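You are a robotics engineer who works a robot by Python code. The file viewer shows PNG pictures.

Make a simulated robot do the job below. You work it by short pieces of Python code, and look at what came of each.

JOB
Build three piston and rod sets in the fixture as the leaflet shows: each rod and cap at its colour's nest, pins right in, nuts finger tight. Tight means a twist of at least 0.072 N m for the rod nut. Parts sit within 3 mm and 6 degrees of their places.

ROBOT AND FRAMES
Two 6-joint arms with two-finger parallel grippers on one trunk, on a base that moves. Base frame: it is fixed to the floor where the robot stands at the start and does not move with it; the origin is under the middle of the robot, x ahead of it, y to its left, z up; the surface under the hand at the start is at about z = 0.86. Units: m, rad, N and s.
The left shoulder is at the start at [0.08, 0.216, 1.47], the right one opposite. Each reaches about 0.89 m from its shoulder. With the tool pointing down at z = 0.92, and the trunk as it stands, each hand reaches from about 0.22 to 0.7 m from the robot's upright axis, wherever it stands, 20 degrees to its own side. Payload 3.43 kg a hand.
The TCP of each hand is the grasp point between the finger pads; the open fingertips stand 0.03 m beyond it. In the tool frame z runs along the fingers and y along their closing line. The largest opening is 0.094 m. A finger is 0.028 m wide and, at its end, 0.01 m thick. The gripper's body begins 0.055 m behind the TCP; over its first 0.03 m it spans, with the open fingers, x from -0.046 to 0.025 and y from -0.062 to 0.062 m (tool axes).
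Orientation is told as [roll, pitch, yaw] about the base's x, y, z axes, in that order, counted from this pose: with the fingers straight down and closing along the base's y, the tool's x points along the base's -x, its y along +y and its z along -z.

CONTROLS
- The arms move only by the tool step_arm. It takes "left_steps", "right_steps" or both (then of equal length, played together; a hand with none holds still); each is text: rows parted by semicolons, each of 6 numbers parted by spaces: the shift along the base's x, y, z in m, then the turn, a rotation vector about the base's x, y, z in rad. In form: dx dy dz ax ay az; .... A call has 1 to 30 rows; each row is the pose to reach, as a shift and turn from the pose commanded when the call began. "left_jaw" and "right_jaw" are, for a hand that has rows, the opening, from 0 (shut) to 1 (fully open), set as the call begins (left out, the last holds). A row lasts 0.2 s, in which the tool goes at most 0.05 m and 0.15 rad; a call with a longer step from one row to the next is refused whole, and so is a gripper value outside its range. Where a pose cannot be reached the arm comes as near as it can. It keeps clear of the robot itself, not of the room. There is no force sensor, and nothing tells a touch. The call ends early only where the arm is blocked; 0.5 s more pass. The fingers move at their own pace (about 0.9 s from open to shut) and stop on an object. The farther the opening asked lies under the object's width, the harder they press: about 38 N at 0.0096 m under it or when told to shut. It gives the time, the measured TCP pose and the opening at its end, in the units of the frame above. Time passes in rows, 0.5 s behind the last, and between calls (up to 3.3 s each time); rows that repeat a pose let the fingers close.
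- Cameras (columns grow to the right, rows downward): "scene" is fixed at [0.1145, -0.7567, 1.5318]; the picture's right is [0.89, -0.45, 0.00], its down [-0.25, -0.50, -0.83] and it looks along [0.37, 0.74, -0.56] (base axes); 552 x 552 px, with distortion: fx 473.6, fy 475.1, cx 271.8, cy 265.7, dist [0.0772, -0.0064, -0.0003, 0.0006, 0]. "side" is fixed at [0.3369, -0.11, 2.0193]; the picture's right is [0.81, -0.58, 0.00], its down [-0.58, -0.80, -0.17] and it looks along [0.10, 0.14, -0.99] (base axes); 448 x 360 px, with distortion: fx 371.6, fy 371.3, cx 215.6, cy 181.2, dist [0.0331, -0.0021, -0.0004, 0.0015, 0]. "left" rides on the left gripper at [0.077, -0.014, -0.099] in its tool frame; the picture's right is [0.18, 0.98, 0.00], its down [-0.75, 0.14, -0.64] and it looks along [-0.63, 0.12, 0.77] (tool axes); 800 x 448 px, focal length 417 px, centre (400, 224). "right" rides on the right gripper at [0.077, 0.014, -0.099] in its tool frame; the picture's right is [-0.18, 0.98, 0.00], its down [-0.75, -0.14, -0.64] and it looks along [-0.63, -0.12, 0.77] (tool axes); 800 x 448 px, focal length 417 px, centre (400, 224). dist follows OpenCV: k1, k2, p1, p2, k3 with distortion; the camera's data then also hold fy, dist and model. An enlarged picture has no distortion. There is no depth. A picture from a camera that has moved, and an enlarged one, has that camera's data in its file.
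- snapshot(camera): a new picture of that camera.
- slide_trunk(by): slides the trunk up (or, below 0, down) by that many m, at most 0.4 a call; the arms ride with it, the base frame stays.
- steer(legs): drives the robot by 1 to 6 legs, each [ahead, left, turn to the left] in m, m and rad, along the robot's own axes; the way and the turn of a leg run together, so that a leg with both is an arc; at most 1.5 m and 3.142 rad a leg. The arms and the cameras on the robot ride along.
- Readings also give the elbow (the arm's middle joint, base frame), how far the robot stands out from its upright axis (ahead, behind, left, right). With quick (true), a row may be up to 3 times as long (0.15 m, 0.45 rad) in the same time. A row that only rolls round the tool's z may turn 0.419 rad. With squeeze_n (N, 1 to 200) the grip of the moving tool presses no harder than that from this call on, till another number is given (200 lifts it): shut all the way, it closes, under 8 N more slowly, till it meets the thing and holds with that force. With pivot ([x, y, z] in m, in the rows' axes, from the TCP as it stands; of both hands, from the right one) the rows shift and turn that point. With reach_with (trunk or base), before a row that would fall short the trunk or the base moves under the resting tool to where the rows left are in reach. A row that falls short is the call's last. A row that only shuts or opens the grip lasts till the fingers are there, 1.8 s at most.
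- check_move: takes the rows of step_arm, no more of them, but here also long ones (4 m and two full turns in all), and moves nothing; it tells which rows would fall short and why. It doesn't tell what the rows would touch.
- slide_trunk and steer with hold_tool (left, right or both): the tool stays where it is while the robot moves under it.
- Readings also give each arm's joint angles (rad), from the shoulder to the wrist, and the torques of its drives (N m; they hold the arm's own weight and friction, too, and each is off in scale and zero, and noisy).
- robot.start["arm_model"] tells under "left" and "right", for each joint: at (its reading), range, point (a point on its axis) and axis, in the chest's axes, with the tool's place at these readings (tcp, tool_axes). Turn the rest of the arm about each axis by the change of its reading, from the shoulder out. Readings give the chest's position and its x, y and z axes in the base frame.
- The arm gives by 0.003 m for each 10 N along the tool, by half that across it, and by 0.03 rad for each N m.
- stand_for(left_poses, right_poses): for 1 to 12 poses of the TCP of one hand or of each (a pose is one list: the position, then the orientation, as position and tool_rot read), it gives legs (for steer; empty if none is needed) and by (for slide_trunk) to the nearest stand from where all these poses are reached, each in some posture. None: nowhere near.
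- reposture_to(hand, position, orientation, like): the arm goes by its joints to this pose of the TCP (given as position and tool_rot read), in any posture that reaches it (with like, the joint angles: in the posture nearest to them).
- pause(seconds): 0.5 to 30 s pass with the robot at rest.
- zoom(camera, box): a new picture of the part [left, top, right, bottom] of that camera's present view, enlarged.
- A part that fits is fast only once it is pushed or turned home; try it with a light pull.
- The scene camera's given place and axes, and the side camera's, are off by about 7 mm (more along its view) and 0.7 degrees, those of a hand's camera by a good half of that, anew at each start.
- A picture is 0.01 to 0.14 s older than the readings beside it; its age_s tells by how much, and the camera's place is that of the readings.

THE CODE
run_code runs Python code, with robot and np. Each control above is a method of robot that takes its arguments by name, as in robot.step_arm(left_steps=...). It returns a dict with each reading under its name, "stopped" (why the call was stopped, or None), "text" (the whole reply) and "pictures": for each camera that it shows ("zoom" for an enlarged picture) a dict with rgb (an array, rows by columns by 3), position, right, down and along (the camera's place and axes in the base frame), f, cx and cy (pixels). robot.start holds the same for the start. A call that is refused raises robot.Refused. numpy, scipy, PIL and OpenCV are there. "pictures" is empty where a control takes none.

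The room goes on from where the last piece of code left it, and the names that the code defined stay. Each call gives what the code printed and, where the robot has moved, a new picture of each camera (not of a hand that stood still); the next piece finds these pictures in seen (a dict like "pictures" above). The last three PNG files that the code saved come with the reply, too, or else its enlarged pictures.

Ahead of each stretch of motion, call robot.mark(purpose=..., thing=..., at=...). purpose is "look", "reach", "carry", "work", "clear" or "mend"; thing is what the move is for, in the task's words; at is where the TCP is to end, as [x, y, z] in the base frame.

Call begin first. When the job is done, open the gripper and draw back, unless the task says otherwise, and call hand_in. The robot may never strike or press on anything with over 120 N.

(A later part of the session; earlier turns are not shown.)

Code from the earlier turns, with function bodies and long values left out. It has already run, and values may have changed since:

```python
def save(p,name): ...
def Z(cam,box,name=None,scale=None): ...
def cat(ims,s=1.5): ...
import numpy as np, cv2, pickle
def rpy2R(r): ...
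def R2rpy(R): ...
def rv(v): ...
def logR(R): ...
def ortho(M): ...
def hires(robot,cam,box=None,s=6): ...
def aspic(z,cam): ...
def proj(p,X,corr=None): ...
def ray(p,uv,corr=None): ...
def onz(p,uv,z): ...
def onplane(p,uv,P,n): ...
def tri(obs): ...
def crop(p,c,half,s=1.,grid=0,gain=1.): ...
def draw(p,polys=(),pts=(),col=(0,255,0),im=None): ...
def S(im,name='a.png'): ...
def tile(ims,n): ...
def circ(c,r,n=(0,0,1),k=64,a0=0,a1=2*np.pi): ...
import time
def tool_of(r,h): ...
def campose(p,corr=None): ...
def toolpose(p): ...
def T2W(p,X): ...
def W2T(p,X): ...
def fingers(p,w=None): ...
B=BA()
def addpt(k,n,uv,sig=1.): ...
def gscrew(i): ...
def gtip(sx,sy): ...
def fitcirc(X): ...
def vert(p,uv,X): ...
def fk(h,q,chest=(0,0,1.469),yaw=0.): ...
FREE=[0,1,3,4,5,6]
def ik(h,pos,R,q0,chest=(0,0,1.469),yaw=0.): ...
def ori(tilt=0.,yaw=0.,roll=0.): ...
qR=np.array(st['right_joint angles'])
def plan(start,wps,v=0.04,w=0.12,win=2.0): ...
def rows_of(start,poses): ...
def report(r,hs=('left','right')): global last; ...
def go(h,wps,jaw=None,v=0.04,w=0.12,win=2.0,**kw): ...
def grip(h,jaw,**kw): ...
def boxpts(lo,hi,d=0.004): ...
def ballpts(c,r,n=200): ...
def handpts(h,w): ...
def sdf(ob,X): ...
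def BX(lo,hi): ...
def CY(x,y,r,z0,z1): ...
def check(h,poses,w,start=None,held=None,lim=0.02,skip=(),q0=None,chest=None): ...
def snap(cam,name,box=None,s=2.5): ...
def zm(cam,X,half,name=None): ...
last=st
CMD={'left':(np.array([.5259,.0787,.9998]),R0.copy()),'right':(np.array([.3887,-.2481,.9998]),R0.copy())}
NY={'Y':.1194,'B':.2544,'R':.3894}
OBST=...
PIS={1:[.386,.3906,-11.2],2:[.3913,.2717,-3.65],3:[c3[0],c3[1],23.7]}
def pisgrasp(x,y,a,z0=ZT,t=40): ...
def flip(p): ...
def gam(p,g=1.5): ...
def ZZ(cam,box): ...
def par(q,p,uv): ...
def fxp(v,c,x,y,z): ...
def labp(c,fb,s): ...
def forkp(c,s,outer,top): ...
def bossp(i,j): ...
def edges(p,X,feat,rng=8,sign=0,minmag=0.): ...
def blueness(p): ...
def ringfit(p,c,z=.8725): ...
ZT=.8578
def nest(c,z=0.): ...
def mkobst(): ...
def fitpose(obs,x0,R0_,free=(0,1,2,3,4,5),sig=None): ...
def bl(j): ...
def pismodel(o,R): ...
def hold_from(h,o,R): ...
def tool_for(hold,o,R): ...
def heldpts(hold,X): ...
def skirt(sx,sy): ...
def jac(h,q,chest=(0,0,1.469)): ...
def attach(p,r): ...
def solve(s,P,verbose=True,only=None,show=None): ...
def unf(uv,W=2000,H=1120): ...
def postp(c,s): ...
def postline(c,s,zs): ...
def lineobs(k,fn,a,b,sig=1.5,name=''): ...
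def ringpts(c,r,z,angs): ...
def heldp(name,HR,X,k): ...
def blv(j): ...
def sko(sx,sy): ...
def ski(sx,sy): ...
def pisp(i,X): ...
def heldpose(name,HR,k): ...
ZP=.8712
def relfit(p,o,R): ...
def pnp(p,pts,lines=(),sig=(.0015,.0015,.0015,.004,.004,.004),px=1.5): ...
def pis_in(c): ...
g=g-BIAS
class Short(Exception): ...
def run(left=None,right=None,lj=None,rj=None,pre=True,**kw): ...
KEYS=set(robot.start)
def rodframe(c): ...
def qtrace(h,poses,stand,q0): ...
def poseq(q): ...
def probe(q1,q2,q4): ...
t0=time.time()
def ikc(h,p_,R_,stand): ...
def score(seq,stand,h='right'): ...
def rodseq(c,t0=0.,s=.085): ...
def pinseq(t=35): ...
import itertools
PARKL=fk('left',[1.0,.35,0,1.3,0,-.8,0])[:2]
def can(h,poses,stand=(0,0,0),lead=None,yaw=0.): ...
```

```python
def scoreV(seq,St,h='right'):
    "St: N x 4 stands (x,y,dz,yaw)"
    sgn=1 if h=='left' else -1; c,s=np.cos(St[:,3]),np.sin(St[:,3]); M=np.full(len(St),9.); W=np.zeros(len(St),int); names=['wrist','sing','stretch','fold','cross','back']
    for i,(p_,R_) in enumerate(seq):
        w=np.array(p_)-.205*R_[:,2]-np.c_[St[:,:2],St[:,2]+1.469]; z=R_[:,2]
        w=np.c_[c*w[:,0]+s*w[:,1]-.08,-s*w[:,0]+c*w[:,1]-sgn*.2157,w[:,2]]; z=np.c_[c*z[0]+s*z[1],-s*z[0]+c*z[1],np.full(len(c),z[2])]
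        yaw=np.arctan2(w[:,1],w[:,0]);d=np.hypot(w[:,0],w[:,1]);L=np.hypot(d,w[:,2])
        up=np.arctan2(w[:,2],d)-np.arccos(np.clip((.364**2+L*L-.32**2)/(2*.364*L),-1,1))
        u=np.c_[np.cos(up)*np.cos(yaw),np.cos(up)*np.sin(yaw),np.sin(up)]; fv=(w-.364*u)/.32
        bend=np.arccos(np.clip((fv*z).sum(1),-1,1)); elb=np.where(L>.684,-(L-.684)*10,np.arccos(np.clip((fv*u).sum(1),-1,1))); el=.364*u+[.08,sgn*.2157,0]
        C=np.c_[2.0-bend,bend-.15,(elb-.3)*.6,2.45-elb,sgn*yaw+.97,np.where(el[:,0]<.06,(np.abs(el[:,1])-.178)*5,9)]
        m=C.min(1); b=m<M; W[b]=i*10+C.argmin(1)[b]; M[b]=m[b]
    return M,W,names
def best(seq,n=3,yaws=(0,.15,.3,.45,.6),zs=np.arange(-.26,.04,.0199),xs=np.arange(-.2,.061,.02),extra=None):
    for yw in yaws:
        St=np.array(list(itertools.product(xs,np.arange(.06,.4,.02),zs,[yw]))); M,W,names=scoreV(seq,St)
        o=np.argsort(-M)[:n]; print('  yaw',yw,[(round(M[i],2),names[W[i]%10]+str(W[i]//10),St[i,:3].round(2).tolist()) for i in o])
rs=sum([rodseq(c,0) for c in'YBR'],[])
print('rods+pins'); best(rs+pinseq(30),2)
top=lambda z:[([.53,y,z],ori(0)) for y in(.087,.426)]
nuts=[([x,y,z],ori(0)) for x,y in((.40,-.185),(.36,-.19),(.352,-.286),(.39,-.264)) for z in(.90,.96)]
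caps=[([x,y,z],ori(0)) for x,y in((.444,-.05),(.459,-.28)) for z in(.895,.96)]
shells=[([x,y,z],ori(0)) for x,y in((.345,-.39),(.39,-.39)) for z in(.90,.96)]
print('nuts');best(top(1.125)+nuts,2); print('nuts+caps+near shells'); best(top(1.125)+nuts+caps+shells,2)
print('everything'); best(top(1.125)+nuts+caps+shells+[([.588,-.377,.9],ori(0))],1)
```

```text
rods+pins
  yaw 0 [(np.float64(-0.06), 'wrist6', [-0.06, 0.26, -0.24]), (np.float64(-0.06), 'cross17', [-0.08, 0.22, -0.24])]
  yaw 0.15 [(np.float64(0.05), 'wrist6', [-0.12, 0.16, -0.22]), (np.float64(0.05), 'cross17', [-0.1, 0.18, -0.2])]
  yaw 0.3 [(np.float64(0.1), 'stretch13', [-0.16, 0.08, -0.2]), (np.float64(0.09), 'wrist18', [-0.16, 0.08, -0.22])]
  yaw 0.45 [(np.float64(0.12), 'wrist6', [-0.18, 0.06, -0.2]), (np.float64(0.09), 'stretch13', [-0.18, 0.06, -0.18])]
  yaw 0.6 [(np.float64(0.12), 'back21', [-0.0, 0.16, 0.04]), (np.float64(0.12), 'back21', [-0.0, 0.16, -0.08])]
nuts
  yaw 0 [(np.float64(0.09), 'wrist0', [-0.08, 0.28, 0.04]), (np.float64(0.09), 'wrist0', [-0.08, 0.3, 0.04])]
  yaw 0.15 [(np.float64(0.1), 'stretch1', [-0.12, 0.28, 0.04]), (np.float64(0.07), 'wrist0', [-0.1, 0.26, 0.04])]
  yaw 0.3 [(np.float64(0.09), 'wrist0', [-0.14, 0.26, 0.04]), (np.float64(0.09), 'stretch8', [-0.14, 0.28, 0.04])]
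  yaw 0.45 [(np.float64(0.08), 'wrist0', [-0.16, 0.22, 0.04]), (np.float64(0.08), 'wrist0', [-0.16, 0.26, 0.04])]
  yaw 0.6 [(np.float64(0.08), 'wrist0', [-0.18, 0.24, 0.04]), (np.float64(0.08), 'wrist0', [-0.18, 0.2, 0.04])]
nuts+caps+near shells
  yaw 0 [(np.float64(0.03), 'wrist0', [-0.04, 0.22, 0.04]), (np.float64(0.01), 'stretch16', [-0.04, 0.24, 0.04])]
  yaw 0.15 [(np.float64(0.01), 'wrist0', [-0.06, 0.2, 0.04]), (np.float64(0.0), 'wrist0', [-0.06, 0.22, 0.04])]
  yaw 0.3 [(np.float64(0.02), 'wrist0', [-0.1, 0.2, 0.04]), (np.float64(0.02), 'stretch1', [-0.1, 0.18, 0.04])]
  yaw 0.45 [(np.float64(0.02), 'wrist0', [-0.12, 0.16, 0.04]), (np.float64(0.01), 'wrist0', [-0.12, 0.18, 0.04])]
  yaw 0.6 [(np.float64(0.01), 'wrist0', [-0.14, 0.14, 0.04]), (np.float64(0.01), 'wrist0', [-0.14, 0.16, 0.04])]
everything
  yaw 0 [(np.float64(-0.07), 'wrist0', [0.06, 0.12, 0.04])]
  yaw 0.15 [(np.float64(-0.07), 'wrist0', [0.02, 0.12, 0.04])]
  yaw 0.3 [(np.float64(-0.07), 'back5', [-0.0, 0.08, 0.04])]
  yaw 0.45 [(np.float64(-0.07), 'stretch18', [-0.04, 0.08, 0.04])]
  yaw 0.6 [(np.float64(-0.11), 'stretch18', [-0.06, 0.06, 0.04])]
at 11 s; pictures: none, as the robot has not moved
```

```python
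lseq=[]
for i,c in((2,'B'),(1,'R')):
    g_,R_=pisgrasp(*PIS[i],z0=ZT); lseq+=[(g_,R_),(g_-.055*R_[:,2]+[0,0,.02],R_),([.52,NY[c],.915],ori(40)),([.52,NY[c],.94],ori(40)),([.47,NY[c],.96],ori(40))]
for yw in(.4,.45,.5,.55,.6,.65):
  for zs in([0.],[.039],[-.04]):
    St=np.array(list(itertools.product(np.arange(-.14,.041,.01),np.arange(.06,.3,.01),zs,[yw])))
    M,W,names=scoreV(rs+pinseq(30),St); M2,W2,_=scoreV(lseq,St,'left'); MM=np.minimum(M,M2+.03); i=np.argmax(MM)
    print(yw,St[i].round(2),round(M[i],2),names[W[i]%10],W[i]//10,round(M2[i],2),names[W2[i]%10],W2[i]//10)
sh=hires(robot,'scene',[60,250,552,552],2); S(sh,'a.png')
```

```text
0.4 [0.03 0.21 0.   0.4 ] -0.07 cross 17 -0.1 cross 1
0.4 [0.03 0.21 0.04 0.4 ] -0.07 cross 17 -0.1 cross 1
0.4 [ 0.03  0.21 -0.04  0.4 ] -0.07 cross 17 -0.1 cross 1
0.45 [0.02 0.2  0.   0.45] -0.01 cross 17 -0.07 cross 1
0.45 [0.02 0.2  0.04 0.45] -0.01 cross 17 -0.07 cross 1
0.45 [ 0.02  0.2  -0.04  0.45] -0.01 cross 17 -0.07 cross 1
0.5 [0.01 0.18 0.   0.5 ] 0.04 cross 17 -0.01 cross 1
0.5 [0.01 0.18 0.04 0.5 ] 0.04 cross 17 -0.01 cross 1
0.5 [ 0.01  0.18 -0.04  0.5 ] 0.04 cross 17 -0.01 cross 1
0.55 [0.01 0.16 0.   0.55] 0.07 cross 17 0.04 cross 1
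0.55 [0.01 0.16 0.04 0.55] 0.07 cross 17 0.04 cross 1
0.55 [ 0.01  0.16 -0.04  0.55] 0.07 cross 17 0.04 cross 1
0.6 [0.01 0.14 0.   0.6 ] 0.1 cross 17 0.08 cross 1
0.6 [0.01 0.14 0.04 0.6 ] 0.1 cross 17 0.08 cross 1
0.6 [ 0.01  0.14 -0.04  0.6 ] 0.1 cross 17 0.08 cross 1
0.65 [0.   0.12 0.   0.65] 0.15 cross 17 0.12 cross 4
0.65 [-0.01  0.13  0.04  0.65] 0.14 back 21 0.1 cross 4
0.65 [ 0.    0.12 -0.04  0.65] 0.15 cross 17 0.12 cross 4
at 11 s; pictures: a.png
```

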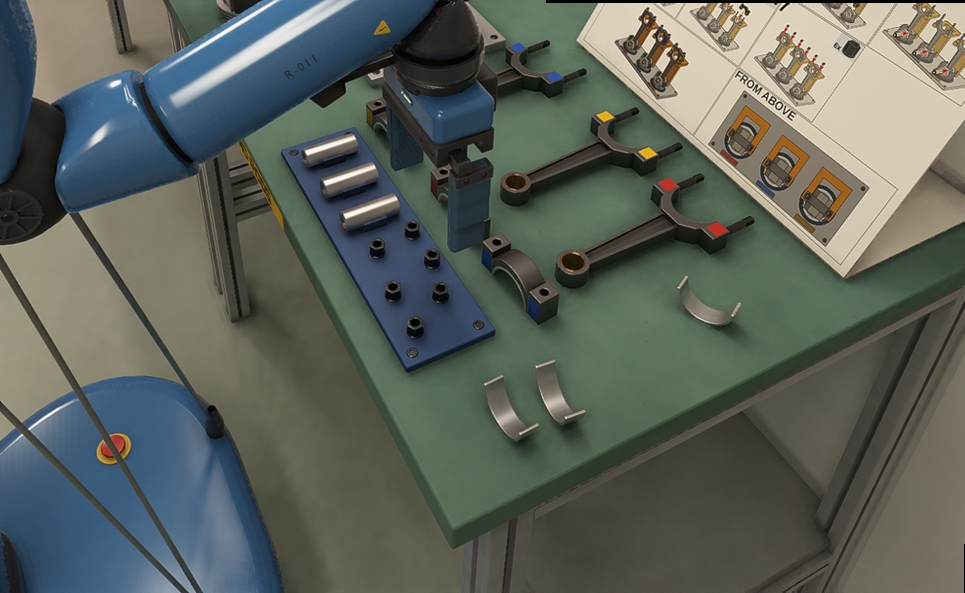

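```python
def dmin(seq,St,h='right'):
    sgn=1 if h=='left' else -1; c,s=np.cos(St[:,3]),np.sin(St[:,3]); sh=np.c_[St[:,0]+c*.08-s*sgn*.2157,St[:,1]+s*.08+c*sgn*.2157]
    return np.min([np.linalg.norm((np.array(p_)-.205*R_[:,2])[:2]-sh,axis=1) for p_,R_ in seq],axis=0)
def best(seq,yaws=(0,.15,.3,.45,.6),zs=(0,.039),dm=.13):
    for yw in yaws:
        St=np.array(list(itertools.product(np.arange(-.2,.061,.01),np.arange(.04,.4,.01),zs,[yw]))); M,W,names=scoreV(seq,St); M=np.minimum(M,(dmin(seq,St)-dm)*3)
        i=np.argmax(M); print('  yaw',yw,round(M[i],2),names[W[i]%10]+str(W[i]//10),St[i,:3].round(2).tolist())
shtop=[([.53,y,1.09],ori(0)) for y in(.121,.392)]; captop=[([.52,y,1.135],ori(25)) for y in(.121,.392)]
caps25=[([x-.008,y,z],ori(25)) for x,y in((.444,-.05),(.459,-.28)) for z in(.895,.96)]
far=[([.588,-.377,z],ori(0)) for z in(.89,.95)]
print('pins');best(pinseq(30)); print('pins+shells+caps');best(pinseq(30)+shtop+shells+captop+caps25); print('all shells+caps');best(shtop+shells+far+captop+caps25); print('caps+nuts');best(captop+caps25+top(1.13)+nuts)
stand=np.array([-.005,.125,0]);yw=.62
for c in'YBR':
    e,a=rodframe(c); gp=np.r_[e[:2],0]+rv([0,0,np.radians(a)])@[.085,0,.888]
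    seq=[(gp+[-.02,0,.07],ori(5,a)),(gp,ori(0,a)),(gp+[-.02,0,.07],ori(8,a)),([.47,(gp[1]+NY[c])/2,1.03],ori(50,10)),([.45,NY[c],1.025],ori(90,0)),([.508,NY[c],1.025],ori(90,0)),([.508,NY[c],.987],ori(90,0)),([.45,NY[c],.987],ori(90,0))]
    print(c,can('right',seq,stand,yaw=yw)[:250])
```

```text
pins
  yaw 0 0.42 cross10 [-0.12, 0.39, 0.0]
  yaw 0.15 0.53 stretch9 [-0.1, 0.39, 0.0]
  yaw 0.3 0.54 stretch9 [-0.13, 0.36, 0.0]
  yaw 0.45 0.54 stretch9 [-0.16, 0.34, 0.0]
  yaw 0.6 0.55 stretch11 [-0.18, 0.31, 0.0]
pins+shells+caps
  yaw 0 0.03 stretch13 [-0.08, 0.23, 0.0]
  yaw 0.15 -0.01 stretch16 [-0.11, 0.23, 0.0]
  yaw 0.3 -0.04 stretch13 [-0.15, 0.2, 0.0]
  yaw 0.45 -0.08 stretch16 [-0.18, 0.18, 0.0]
  yaw 0.6 -0.06 back21 [-0.07, 0.21, 0.04]
all shells+caps
  yaw 0 -0.01 wrist0 [0.02, 0.12, 0.0]
  yaw 0.15 0.05 wrist0 [0.03, 0.1, 0.04]
  yaw 0.3 0.05 wrist0 [0.0, 0.08, 0.04]
  yaw 0.45 0.05 wrist0 [-0.02, 0.05, 0.04]
  yaw 0.6 -0.01 back11 [-0.05, 0.04, 0.04]
caps+nuts
  yaw 0 0.08 wrist6 [-0.08, 0.28, 0.04]
  yaw 0.15 0.08 wrist6 [-0.11, 0.26, 0.04]
  yaw 0.3 0.08 wrist6 [-0.14, 0.25, 0.04]
  yaw 0.45 0.09 wrist6 [-0.17, 0.23, 0.04]
  yaw 0.6 0.08 wrist6 [-0.19, 0.2, 0.04]
Y right hand would fall short: row 6, 7, 8, 9, 10 (row 6: the arm would meet the robot's body; short by 0.102 m and 0.384 rad; another posture of the arm reaches the last pose; with reach_with the robot looks for a place from which the rows are in reac
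B every row is in reach
R right hand would fall short: row 6, 7, 8, 9, 10 (row 6: the arm would meet the robot's body; short by 0.181 m and 0.367 rad; another posture of the arm reaches the last pose; with reach_with the robot looks for a place from which the rows are in reac
at 11 s; pictures: scene, side
```

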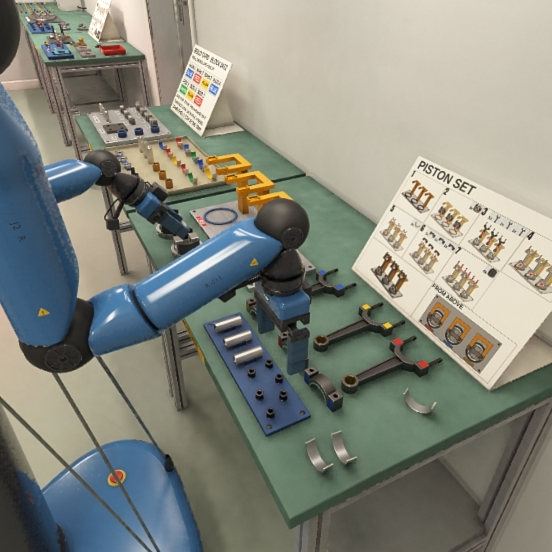

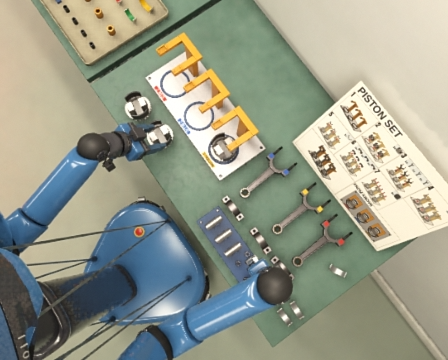

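```python
def rodseq(c,t0=0.,s=.085):
    e,a=rodframe(c); gp=np.r_[e[:2],0]+rv([0,0,np.radians(a)])@[s,0,.888]; Rp=ori(t0+90)
    return [(gp+[0,0,.045],ori(t0+4,a)),(gp,ori(t0,a)),([.45,NY[c],1.025],Rp),([.508,NY[c],1.025],Rp),([.508,NY[c],.987],Rp),([.45,NY[c],.987],Rp)]
rs=sum([rodseq(c,0) for c in'YBR'],[]); sq=rs+pinseq(38)
for yw in(.1,.2,.3,.4,.5):
    St=np.array(list(itertools.product(np.arange(-.22,.0,.01),np.arange(.0,.26,.01),np.arange(-.26,-.05,.01),[yw])))
    M,W,names=scoreV(sq,St); M2,W2,_=scoreV(lseq,St,'left'); D=dmin(sq,St); MM=np.minimum(np.minimum(M,M2),(D-.16)*3); i=np.argmax(MM)
    print(yw,St[i].round(2),round(M[i],2),names[W[i]%10],W[i]//10,round(M2[i],2),names[W2[i]%10],W2[i]//10,D[i].round(2))
```

```text
0.1 [-0.13  0.14 -0.26  0.1 ] 0.04 cross 14 0.14 wrist 6 0.23
0.2 [-0.15  0.08 -0.22  0.2 ] 0.09 cross 14 0.31 wrist 6 0.23
0.3 [-0.17  0.06 -0.22  0.3 ] 0.09 stretch 16 0.36 wrist 6 0.23
0.4 [-0.19  0.05 -0.23  0.4 ] 0.09 fold 22 0.34 stretch 7 0.23
0.5 [-0.2   0.03 -0.22  0.5 ] 0.09 fold 22 0.14 stretch 7 0.23
at 11 s; pictures: none, as the robot has not moved
```

```python
mot3=r'''
def chest_now():
    A=np.array(last['chest axes']); return np.array(last['chest position']),np.arctan2(A[0][1],A[0][0])
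def check(h,poses,w,start=None,held=None,lim=0.02,skip=(),q0=None,chest=None,yaw=None):
    start=start or CMD[h]; hp=handpts(h,w)
    if held is not None: hp['held']=held
    seq=[start]+list(poses); best={}
    if chest is None: chest,yaw=chest_now()
    q=np.array(last[h+'_joint angles'] if q0 is None else q0,float); mm=9;ee=0;dq=0
    q=ik(h,start[0],start[1],q,chest,yaw)[0]
    for i in range(len(seq)-1):
        (p0,Ra),(p1,Rb)=seq[i],seq[i+1]; dr=logR(Rb@Ra.T)
        q1,e,m,pts=ik(h,p1,Rb,q,chest,yaw); dq=max(dq,np.abs(q1-q).max()); q=q1; mm=min(mm,m);ee=max(ee,e)
        arm=np.vstack([ballpts(pts[3]+(pts[5]-pts[3])*s,.055,60) for s in np.linspace(0,.9,8)])
        for s in(1/3,2/3,1):
            p=p0+(p1-p0)*s;R=rv(dr*s)@Ra
            parts={n:p+X@R.T for n,X in hp.items()}
            if s==1: parts['arm']=arm
            for n,W in parts.items():
                lo,hi=W.min(0),W.max(0); c=(lo+hi)/2; rad=np.linalg.norm(hi-lo)/2
                for on,ob in OBST.items():
                    if on in skip or (n,on) in skip: continue
                    if sdf(ob,c[None])[0]>rad+lim: continue
                    d=sdf(ob,W).min()
                    if d<lim and d<best.get((n,on),(9,))[0]: best[(n,on)]=(d,i+1)
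    print(len(poses),'rows; ik err %.4f margin %.2f maxdq %.2f'%(ee,mm,dq),'q',q.round(2),'|',', '.join('%s-%s %.1f@%d'%(k[0],k[1],1000*v[0],v[1]) for k,v in sorted(best.items(),key=lambda kv:kv[1][0])))
    return q
def jac(h,q):
    chest,yaw=chest_now(); p,Q,_=fk(h,q,chest,yaw); J=[]
    for i in FREE:
        qq=np.array(q,float);qq[i]+=1e-5;p2,Q2,_=fk(h,qq,chest,yaw);J.append(np.r_[p2-p,logR(Q2@Q.T)]/1e-5)
    return np.array(J).T
'''
open('mot3.py','w').write(mot3); exec(mot3)
# rod frame: origin at the small end's centre, z along the rod, x through its thickness
RODPTS=np.vstack([circ([s_*.0095,0,0],.015,(1,0,0),20) for s_ in(1,-1)]+[boxpts([-.007,-.0105,.012],[.007,.0105,.113],.008),boxpts([-.0105,-.012,.1126],[.0105,.012,.122]),boxpts([-.0105,-.024,.1223],[.0105,.024,.128]),boxpts([-.0105,-.0416,.1278],[.0105,.0416,.147])]+[circ([0,s_*.034,z_],.004,k=8) for s_ in(1,-1) for z_ in(.165,.1865)])
def rodlying(c):
    e,a=rodframe(c); return np.r_[e[:2],ZT+.0102],rv([0,0,np.radians(a)])@rv([0,np.pi/2,0])
def OB(o,R,lo,hi): lo,hi=np.array(lo,float),np.array(hi,float); return('box',o+R@((lo+hi)/2),(hi-lo)/2,R)
def rod_obst(c,o,R):
    OBST['rodS'+c]=OB(o,R,[-.0095,-.015,-.015],[.0095,.015,.015]);OBST['rodM'+c]=OB(o,R,[-.007,-.0105,.015],[.007,.0105,.113]);OBST['rodB'+c]=OB(o,R,[-.0105,-.0416,.12],[.0105,.0416,.147])
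    for s_,n in((1,'L'),(-1,'R')): OBST['stud'+n+c]=('cyl',o+R@[0,s_*.034,.167],.004,.02,R)
RK=lambda c:['rodS'+c,'rodM'+c,'rodB'+c,'studL'+c,'studR'+c]
def capframe(c):
    l_,r_=B.v['h%sL'%c],B.v['h%sR'%c]; return np.r_[((l_+r_)/2)[:2],ZT],np.degrees(np.arctan2(*(l_-r_)[[1,0]]))-90
for c in'YBR':
    rod_obst(c,*rodlying(c)); o,a=capframe(c); OBST['cap'+c]=OB(o,rv([0,0,np.radians(a)]),[-.0105,-.042,0],[.0105,.042,.033]); print(c,o,a)
for i,y in enumerate((-.0505,-.1005,-.1505)): OBST['pin%d'%i]=('cyl',np.array([.373,y,.8745]),.0095,.028,rv([0,np.pi/2,0]))
for i in range(1,7): x,y,_=B.v['n%d'%i]; OBST['nut%d'%i]=CY(x,y,.0076,.8645,.8775)
def rodgrasp(c,s=.085):
    o,R=rodlying(c); Rt=ori(0,rodframe(c)[1]); t=o+R@[0,0,s]; t[2]=ZT+.0025+.03; return t,Rt
ZPIN=ZP+.0305
def rodpath(c,start,hold):
    g_,Rg_=start; hv=tool_for(hold,nest(c,ZPIN+.038),np.eye(3)); y=hv[0][1]
    w=[(g_+[0,0,.03],rv([0,-.05,0])@Rg_,.025),([.53,min(g_[1]+.12,-.015),.98],ori(42,1)),([.455,.075,1.025],ori(84))]
    if y>.2: w.append(([.45,y-.03,1.027],hv[1]))
    return w+[([.462,y,hv[0][2]],hv[1],.035)],hv
stand=np.array([-.16,.07,-.22]);yw=.25; chs=stand+[0,0,1.469]
for c in'YBR':
    g_=rodgrasp(c); o,R=rodlying(c); hd=(g_[1].T@(o-g_[0]),g_[1].T@R); w_,hv=rodpath(c,g_,hd)
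    pl=plan(g_,w_+[(*hv,.025),(hv[0]-[0,0,.038],hv[1],.015)],v=.045,w=.13)
    check('right',pl,.02,start=g_,held=heldpts(hd,RODPTS),skip=RK(c)+['pis1','pis2'],chest=chs,yaw=yw,q0=qR,lim=.012)
    print('   ',can('right',[(g_[0]+[-.05,0,.03],ori(20)),g_]+pl[:25],stand,yaw=yw)[:250])
print(can('right',pinseq(38),stand,yaw=yw)[:250])
```

```text
Y [ 0.4444 -0.0484  0.8578] 2.65798102637072
B [ 0.4588 -0.2806  0.8578] 6.108207551963005
R [ 0.4551 -0.1762  0.8578] -1.0707452336531276
20 rows; ik err 0.0000 margin 0.14 maxdq 0.23 q [-0.38  0.18  0.    1.78 -1.08 -0.72  0.96] | held-pisY -24.5@20, held-forkRY -6.0@20, held-forkLY -6.0@20, held-table 2.0@1, finger-table 4.6@1, finger-forkRY 6.1@16, finger-forkLY 7.6@16
    every row is in reach
23 rows; ik err 0.0000 margin 0.12 maxdq 0.20 q [-0.6   0.43  0.    1.41 -1.33 -0.88  1.21] | held-forkLB -6.0@23, held-forkRB -6.0@23, held-forkRY -2.2@11, held-table 2.0@1, finger-table 4.6@1, finger-forkRB 6.4@19, finger-forkLB 7.4@19, finger-forkRY 7.7@12, held-pisY 11.7@15
    every row is in reach
26 rows; ik err 0.0000 margin 0.16 maxdq 0.25 q [-0.74  0.84  0.    0.7  -1.59 -0.99  1.61] | held-forkLR -6.0@26, held-forkRR -6.0@26, held-table 2.0@1, finger-table 4.6@1, finger-forkRR 6.5@22, finger-forkLR 7.2@22, held-capR 9.8@9
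    every row is in reach
right hand would fall short: row 7 (row 7: joint 3 at its end (1 is at the shoulder); short by 0.003 m and 0.0 rad; another posture of the arm reaches the last pose; with reach_with the robot looks for a place from which the rows are in reach)
at 11 s; pictures: scene, side
```

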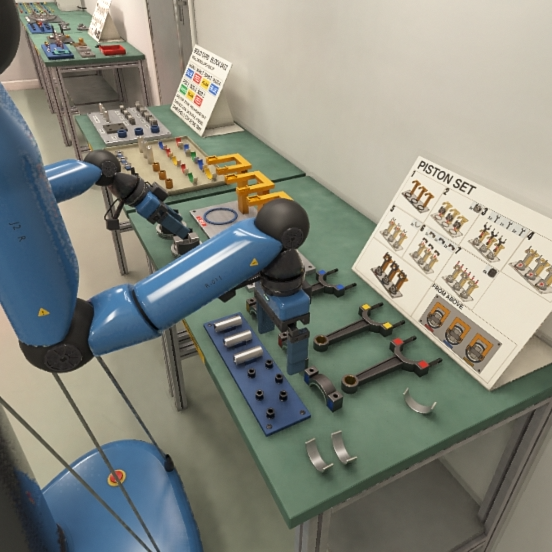

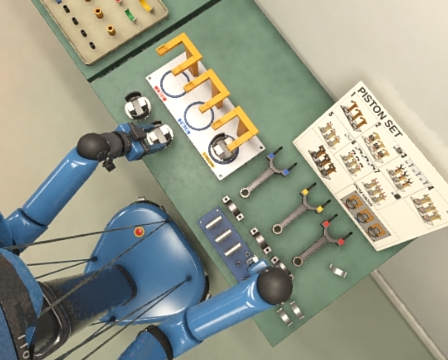

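```python
wait=(np.array([.535,-.178,.955]),ori(20,3))
ps=plan(CMD['right'],[wait]); check('right',ps,.04)
for s_,y_ in((np.array([-.16,.07,0]),.25),(stand,.25)): print(ikc('right',*wait,s_) and scoreV([wait],np.array([np.r_[s_,y_]]))[:2],scoreV([CMD['left']],np.array([np.r_[s_,y_]]),'left')[:2])
sd_=aspic(robot.snapshot(camera='side')['pictures']['side'],'side'); print('behind',proj(sd_,[[-.5,.07,0.],[-.5,-.25,0.],[-.45,.4,0]]))
robot.mark(purpose='reach',thing='yellow rod',at=wait[0].tolist())
r=run(right=ps,rj=.45)
p=snap('right','R1'); S(draw(p,[],[B.v[n] for n in('mYL','mYR','mRL','mRR','mBL','mBR','eY','eR','eB')]),'a.png')
```

```text
6 rows; ik err 0.0000 margin 0.04 maxdq 0.14 q [-0.09  0.09  0.    1.71 -0.01 -1.45  0.04] | 
(array([0.4485]), array([2])) (array([0.6046]), array([4]))
(array([0.1813]), array([0])) (array([0.3775]), array([0]))
behind [[ 63.4563 311.4625]
 [ 96.4899 365.1965]
 [ 39.0546 252.9826]]
right t 13.1 cmd [ 0.535 -0.178  0.955] err mm [-0.7 -0.3  1.1] mrad [3.7 1.3 3. ] w 0.0424 q [-0.09  0.09  0.    1.72 -0.01 -1.46  0.03] tq [ 0.27 10.28  0.    5.72  0.07  0.53  0.05]
at 13 s; pictures: scene, right, side, a.png
```

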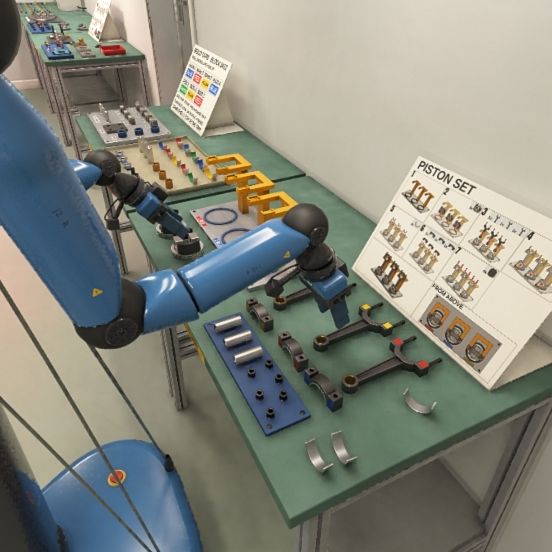

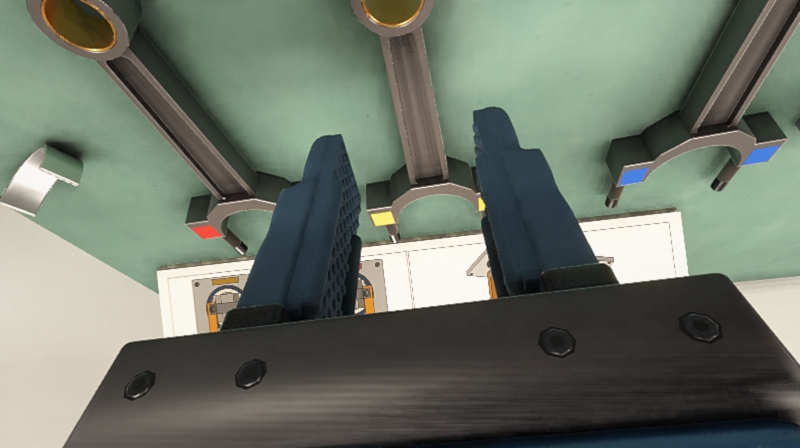

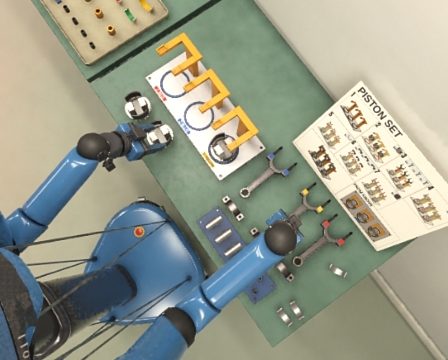

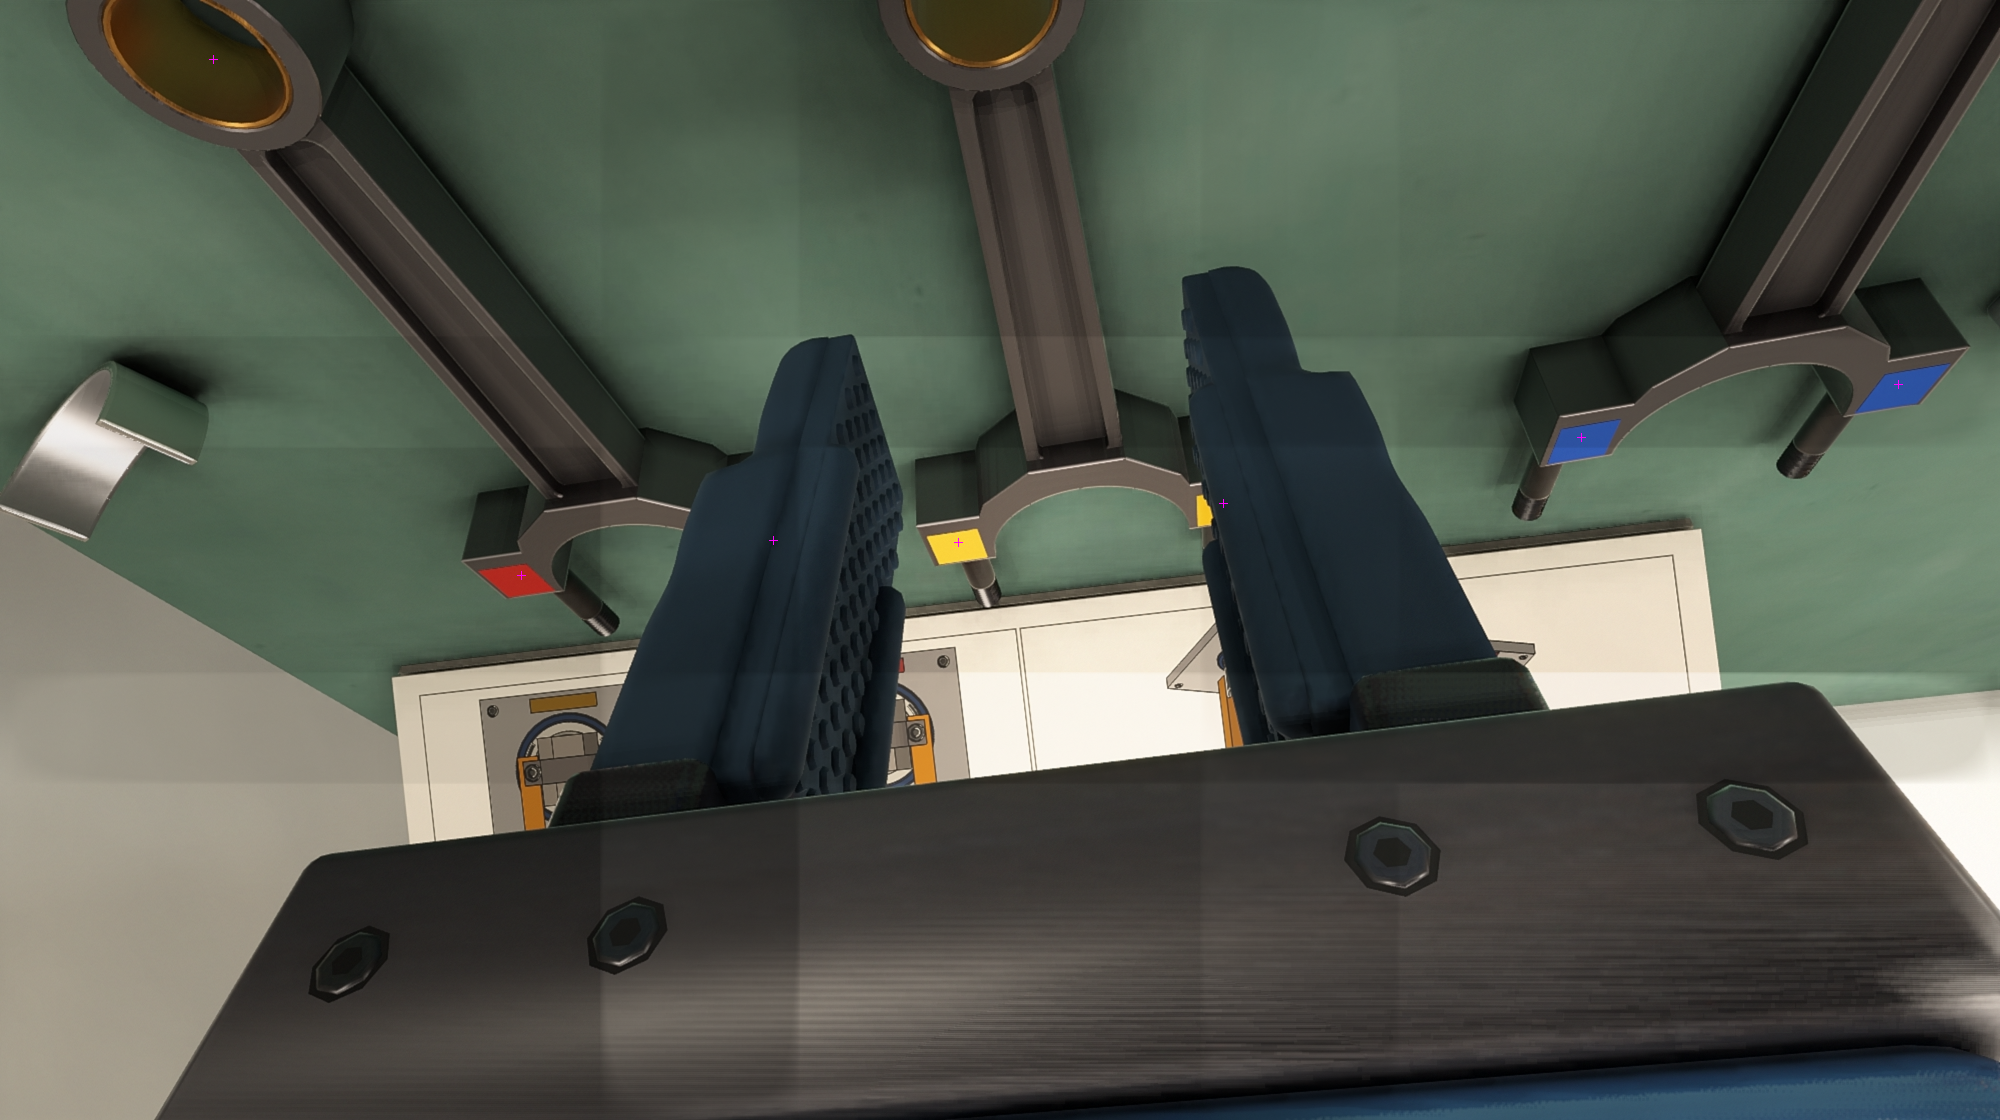

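```python
def leg_to(x,y,yaw):
    ch,y0=chest_now(); d=rv([0,0,-y0])[:2,:2]@(np.array([x,y])-ch[:2]); th=yaw-y0
    V=np.eye(2) if abs(th)<1e-6 else np.array([[np.sin(th),np.cos(th)-1],[1-np.cos(th),np.sin(th)]])/th
    return [*np.linalg.solve(V,d).round(4).tolist(),round(float(th),4)]
leg=leg_to(-.16,.07,.25); print(leg)
robot.mark(purpose='reach',thing='piston',at=g.tolist())
r=robot.steer(legs=[leg],hold_tool='both'); report(r); print(r['text'])
```

```text
[-0.1506, 0.09, 0.25]
left t 17.4 cmd [0.3579 0.2499 0.9699] err mm [ 4.5  1.6 -0.5] mrad [ 0.7 -1.9  2. ] w 0.0561 q [-0.37  0.03  0.    1.72 -0.05 -1.05  0.08] tq [-0.82  9.85  3.08  8.56 -0.25  0.91 -0.09]
right t 17.4 cmd [ 0.535 -0.178  0.955] err mm [3.1 0.5 1.3] mrad [ 2.  -1.8  4.3] w 0.0424 q [ 0.38  0.41  0.    1.27  0.06 -1.33 -0.19] tq [ 0.13 14.82 -0.02  5.98  0.08  0.43  0.05]
time_s: 17.4
left_position: [0.3624, 0.2515, 0.9694]
left_tool_rot: [0.001, -0.7, -0.051]
left_width: 0.0561
left_joint angles: [-0.367, 0.026, 0.0, 1.723, -0.049, -1.049, 0.075]
left_joint torques: [-0.82, 9.85, 3.08, 8.56, -0.25, 0.91, -0.09]
left_elbow: [-0.0873, 0.294, 1.1112]
right_position: [0.5381, -0.1775, 0.9563]
right_tool_rot: [0.002, -0.351, 0.056]
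right_width: 0.0424
right_joint angles: [0.379, 0.407, 0.0, 1.272, 0.065, -1.333, -0.188]
right_joint torques: [0.13, 14.82, -0.02, 5.98, 0.08, 0.43, 0.05]
right_elbow: [0.1507, -0.1426, 1.1524]
trunk travel left (down, up): [-0.801, 0.039]
robot x, y, heading: [-0.1564, 0.0705, 0.25]
stands out: [0.64, 0.385, 0.383, 0.461]
chest position: [-0.1562, 0.0712, 1.4709]
chest axes: [[0.9687, 0.2482, -0.0007], [-0.2482, 0.9687, 0.0003], [0.0008, -0.0001, 1.0]]
at 17 s; pictures: scene, right, left, side
```

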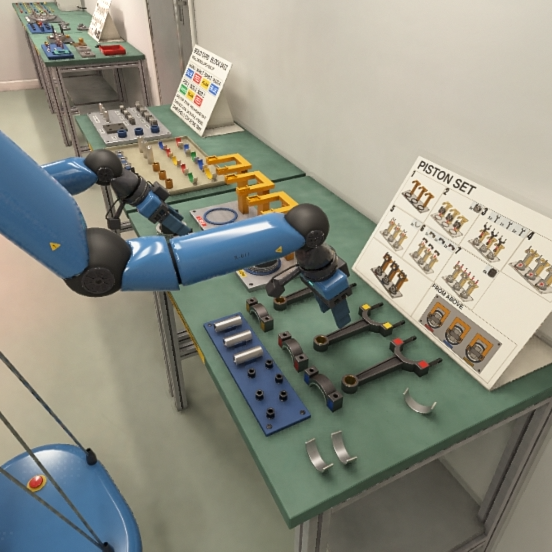

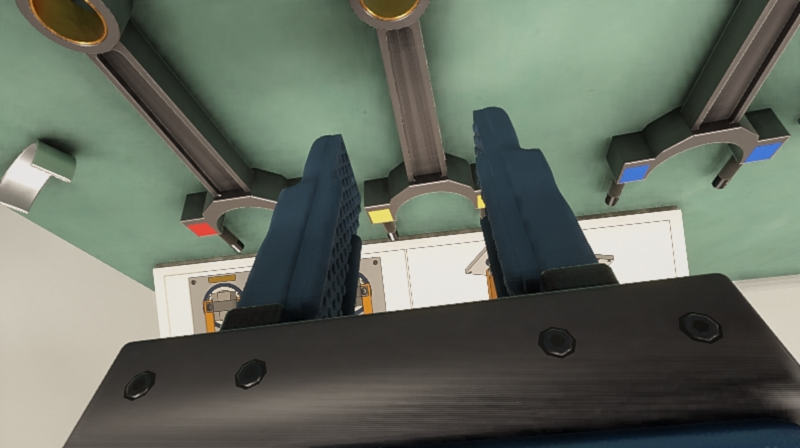

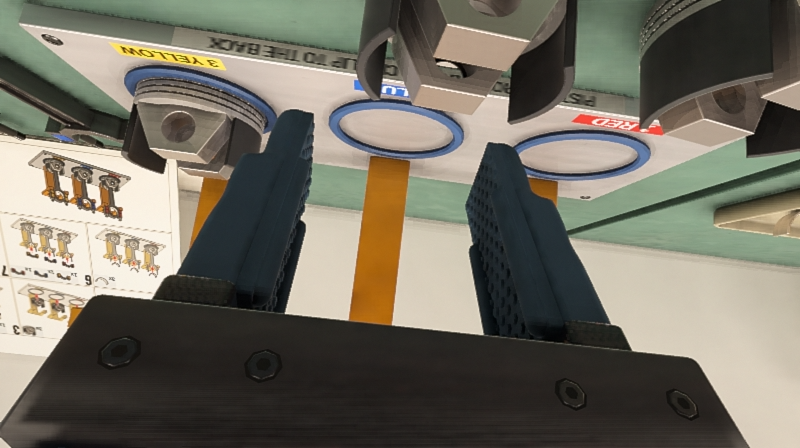

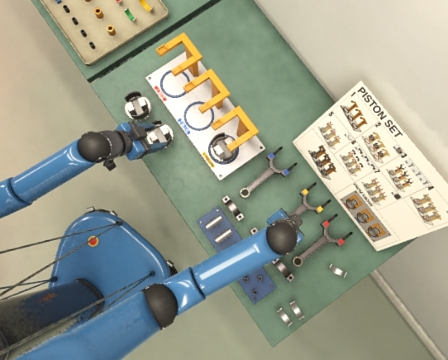

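```python
r=robot.slide_trunk(by=-.22,hold_tool='both'); report(r); print(r['stopped'],r['chest position'],r['chest axes'],[k for k in r if k not in KEYS])
for h in('left','right'): CMD[h]=tool_of(r,h)
p=snap('left','L6'); S(draw(flip(gam(p,1.2)),pismodel(np.r_[PIS[2][:2],ZT],rv([0,0,np.radians(PIS[2][2])]))+pismodel(nest('Y',ZP),np.eye(3)),[B.v[n] for n in('sFR','sBL')]+[postp('B',s_)(B.v) for s_ in(1,-1)]),'a.png')
p=snap('right','R2',s=1.5); S(draw(p,[],[B.v[n] for n in('mYL','mYR','mRL','mRR','mBL','mBR','eY','eR','eB')]),'b.png')
```

```text
left t 21.2 cmd [0.3579 0.2499 0.9699] err mm [4.3 1.9 0. ] mrad [ 0.7 -1.9  2. ] w 0.0561 q [-0.36  0.26  0.    2.17 -0.04 -1.73  0.04] tq [-0.94 11.63  3.04  6.62 -0.27  1.05 -0.07]
right t 21.2 cmd [ 0.535 -0.178  0.955] err mm [3.9 0.6 1.1] mrad [ 1.  -1.9  4. ] w 0.0424 q [ 0.38  0.59  0.    1.69  0.07 -1.93 -0.15] tq [ 0.37 16.41 -0.04  4.65  0.04  0.54  0.03]
None [-0.1574, 0.0712, 1.2517] [[0.9687, 0.2481, -0.0003], [-0.2481, 0.9687, 0.0001], [0.0003, 0.0, 1.0]] []
at 21 s; pictures: scene, side, a.png, b.png
```

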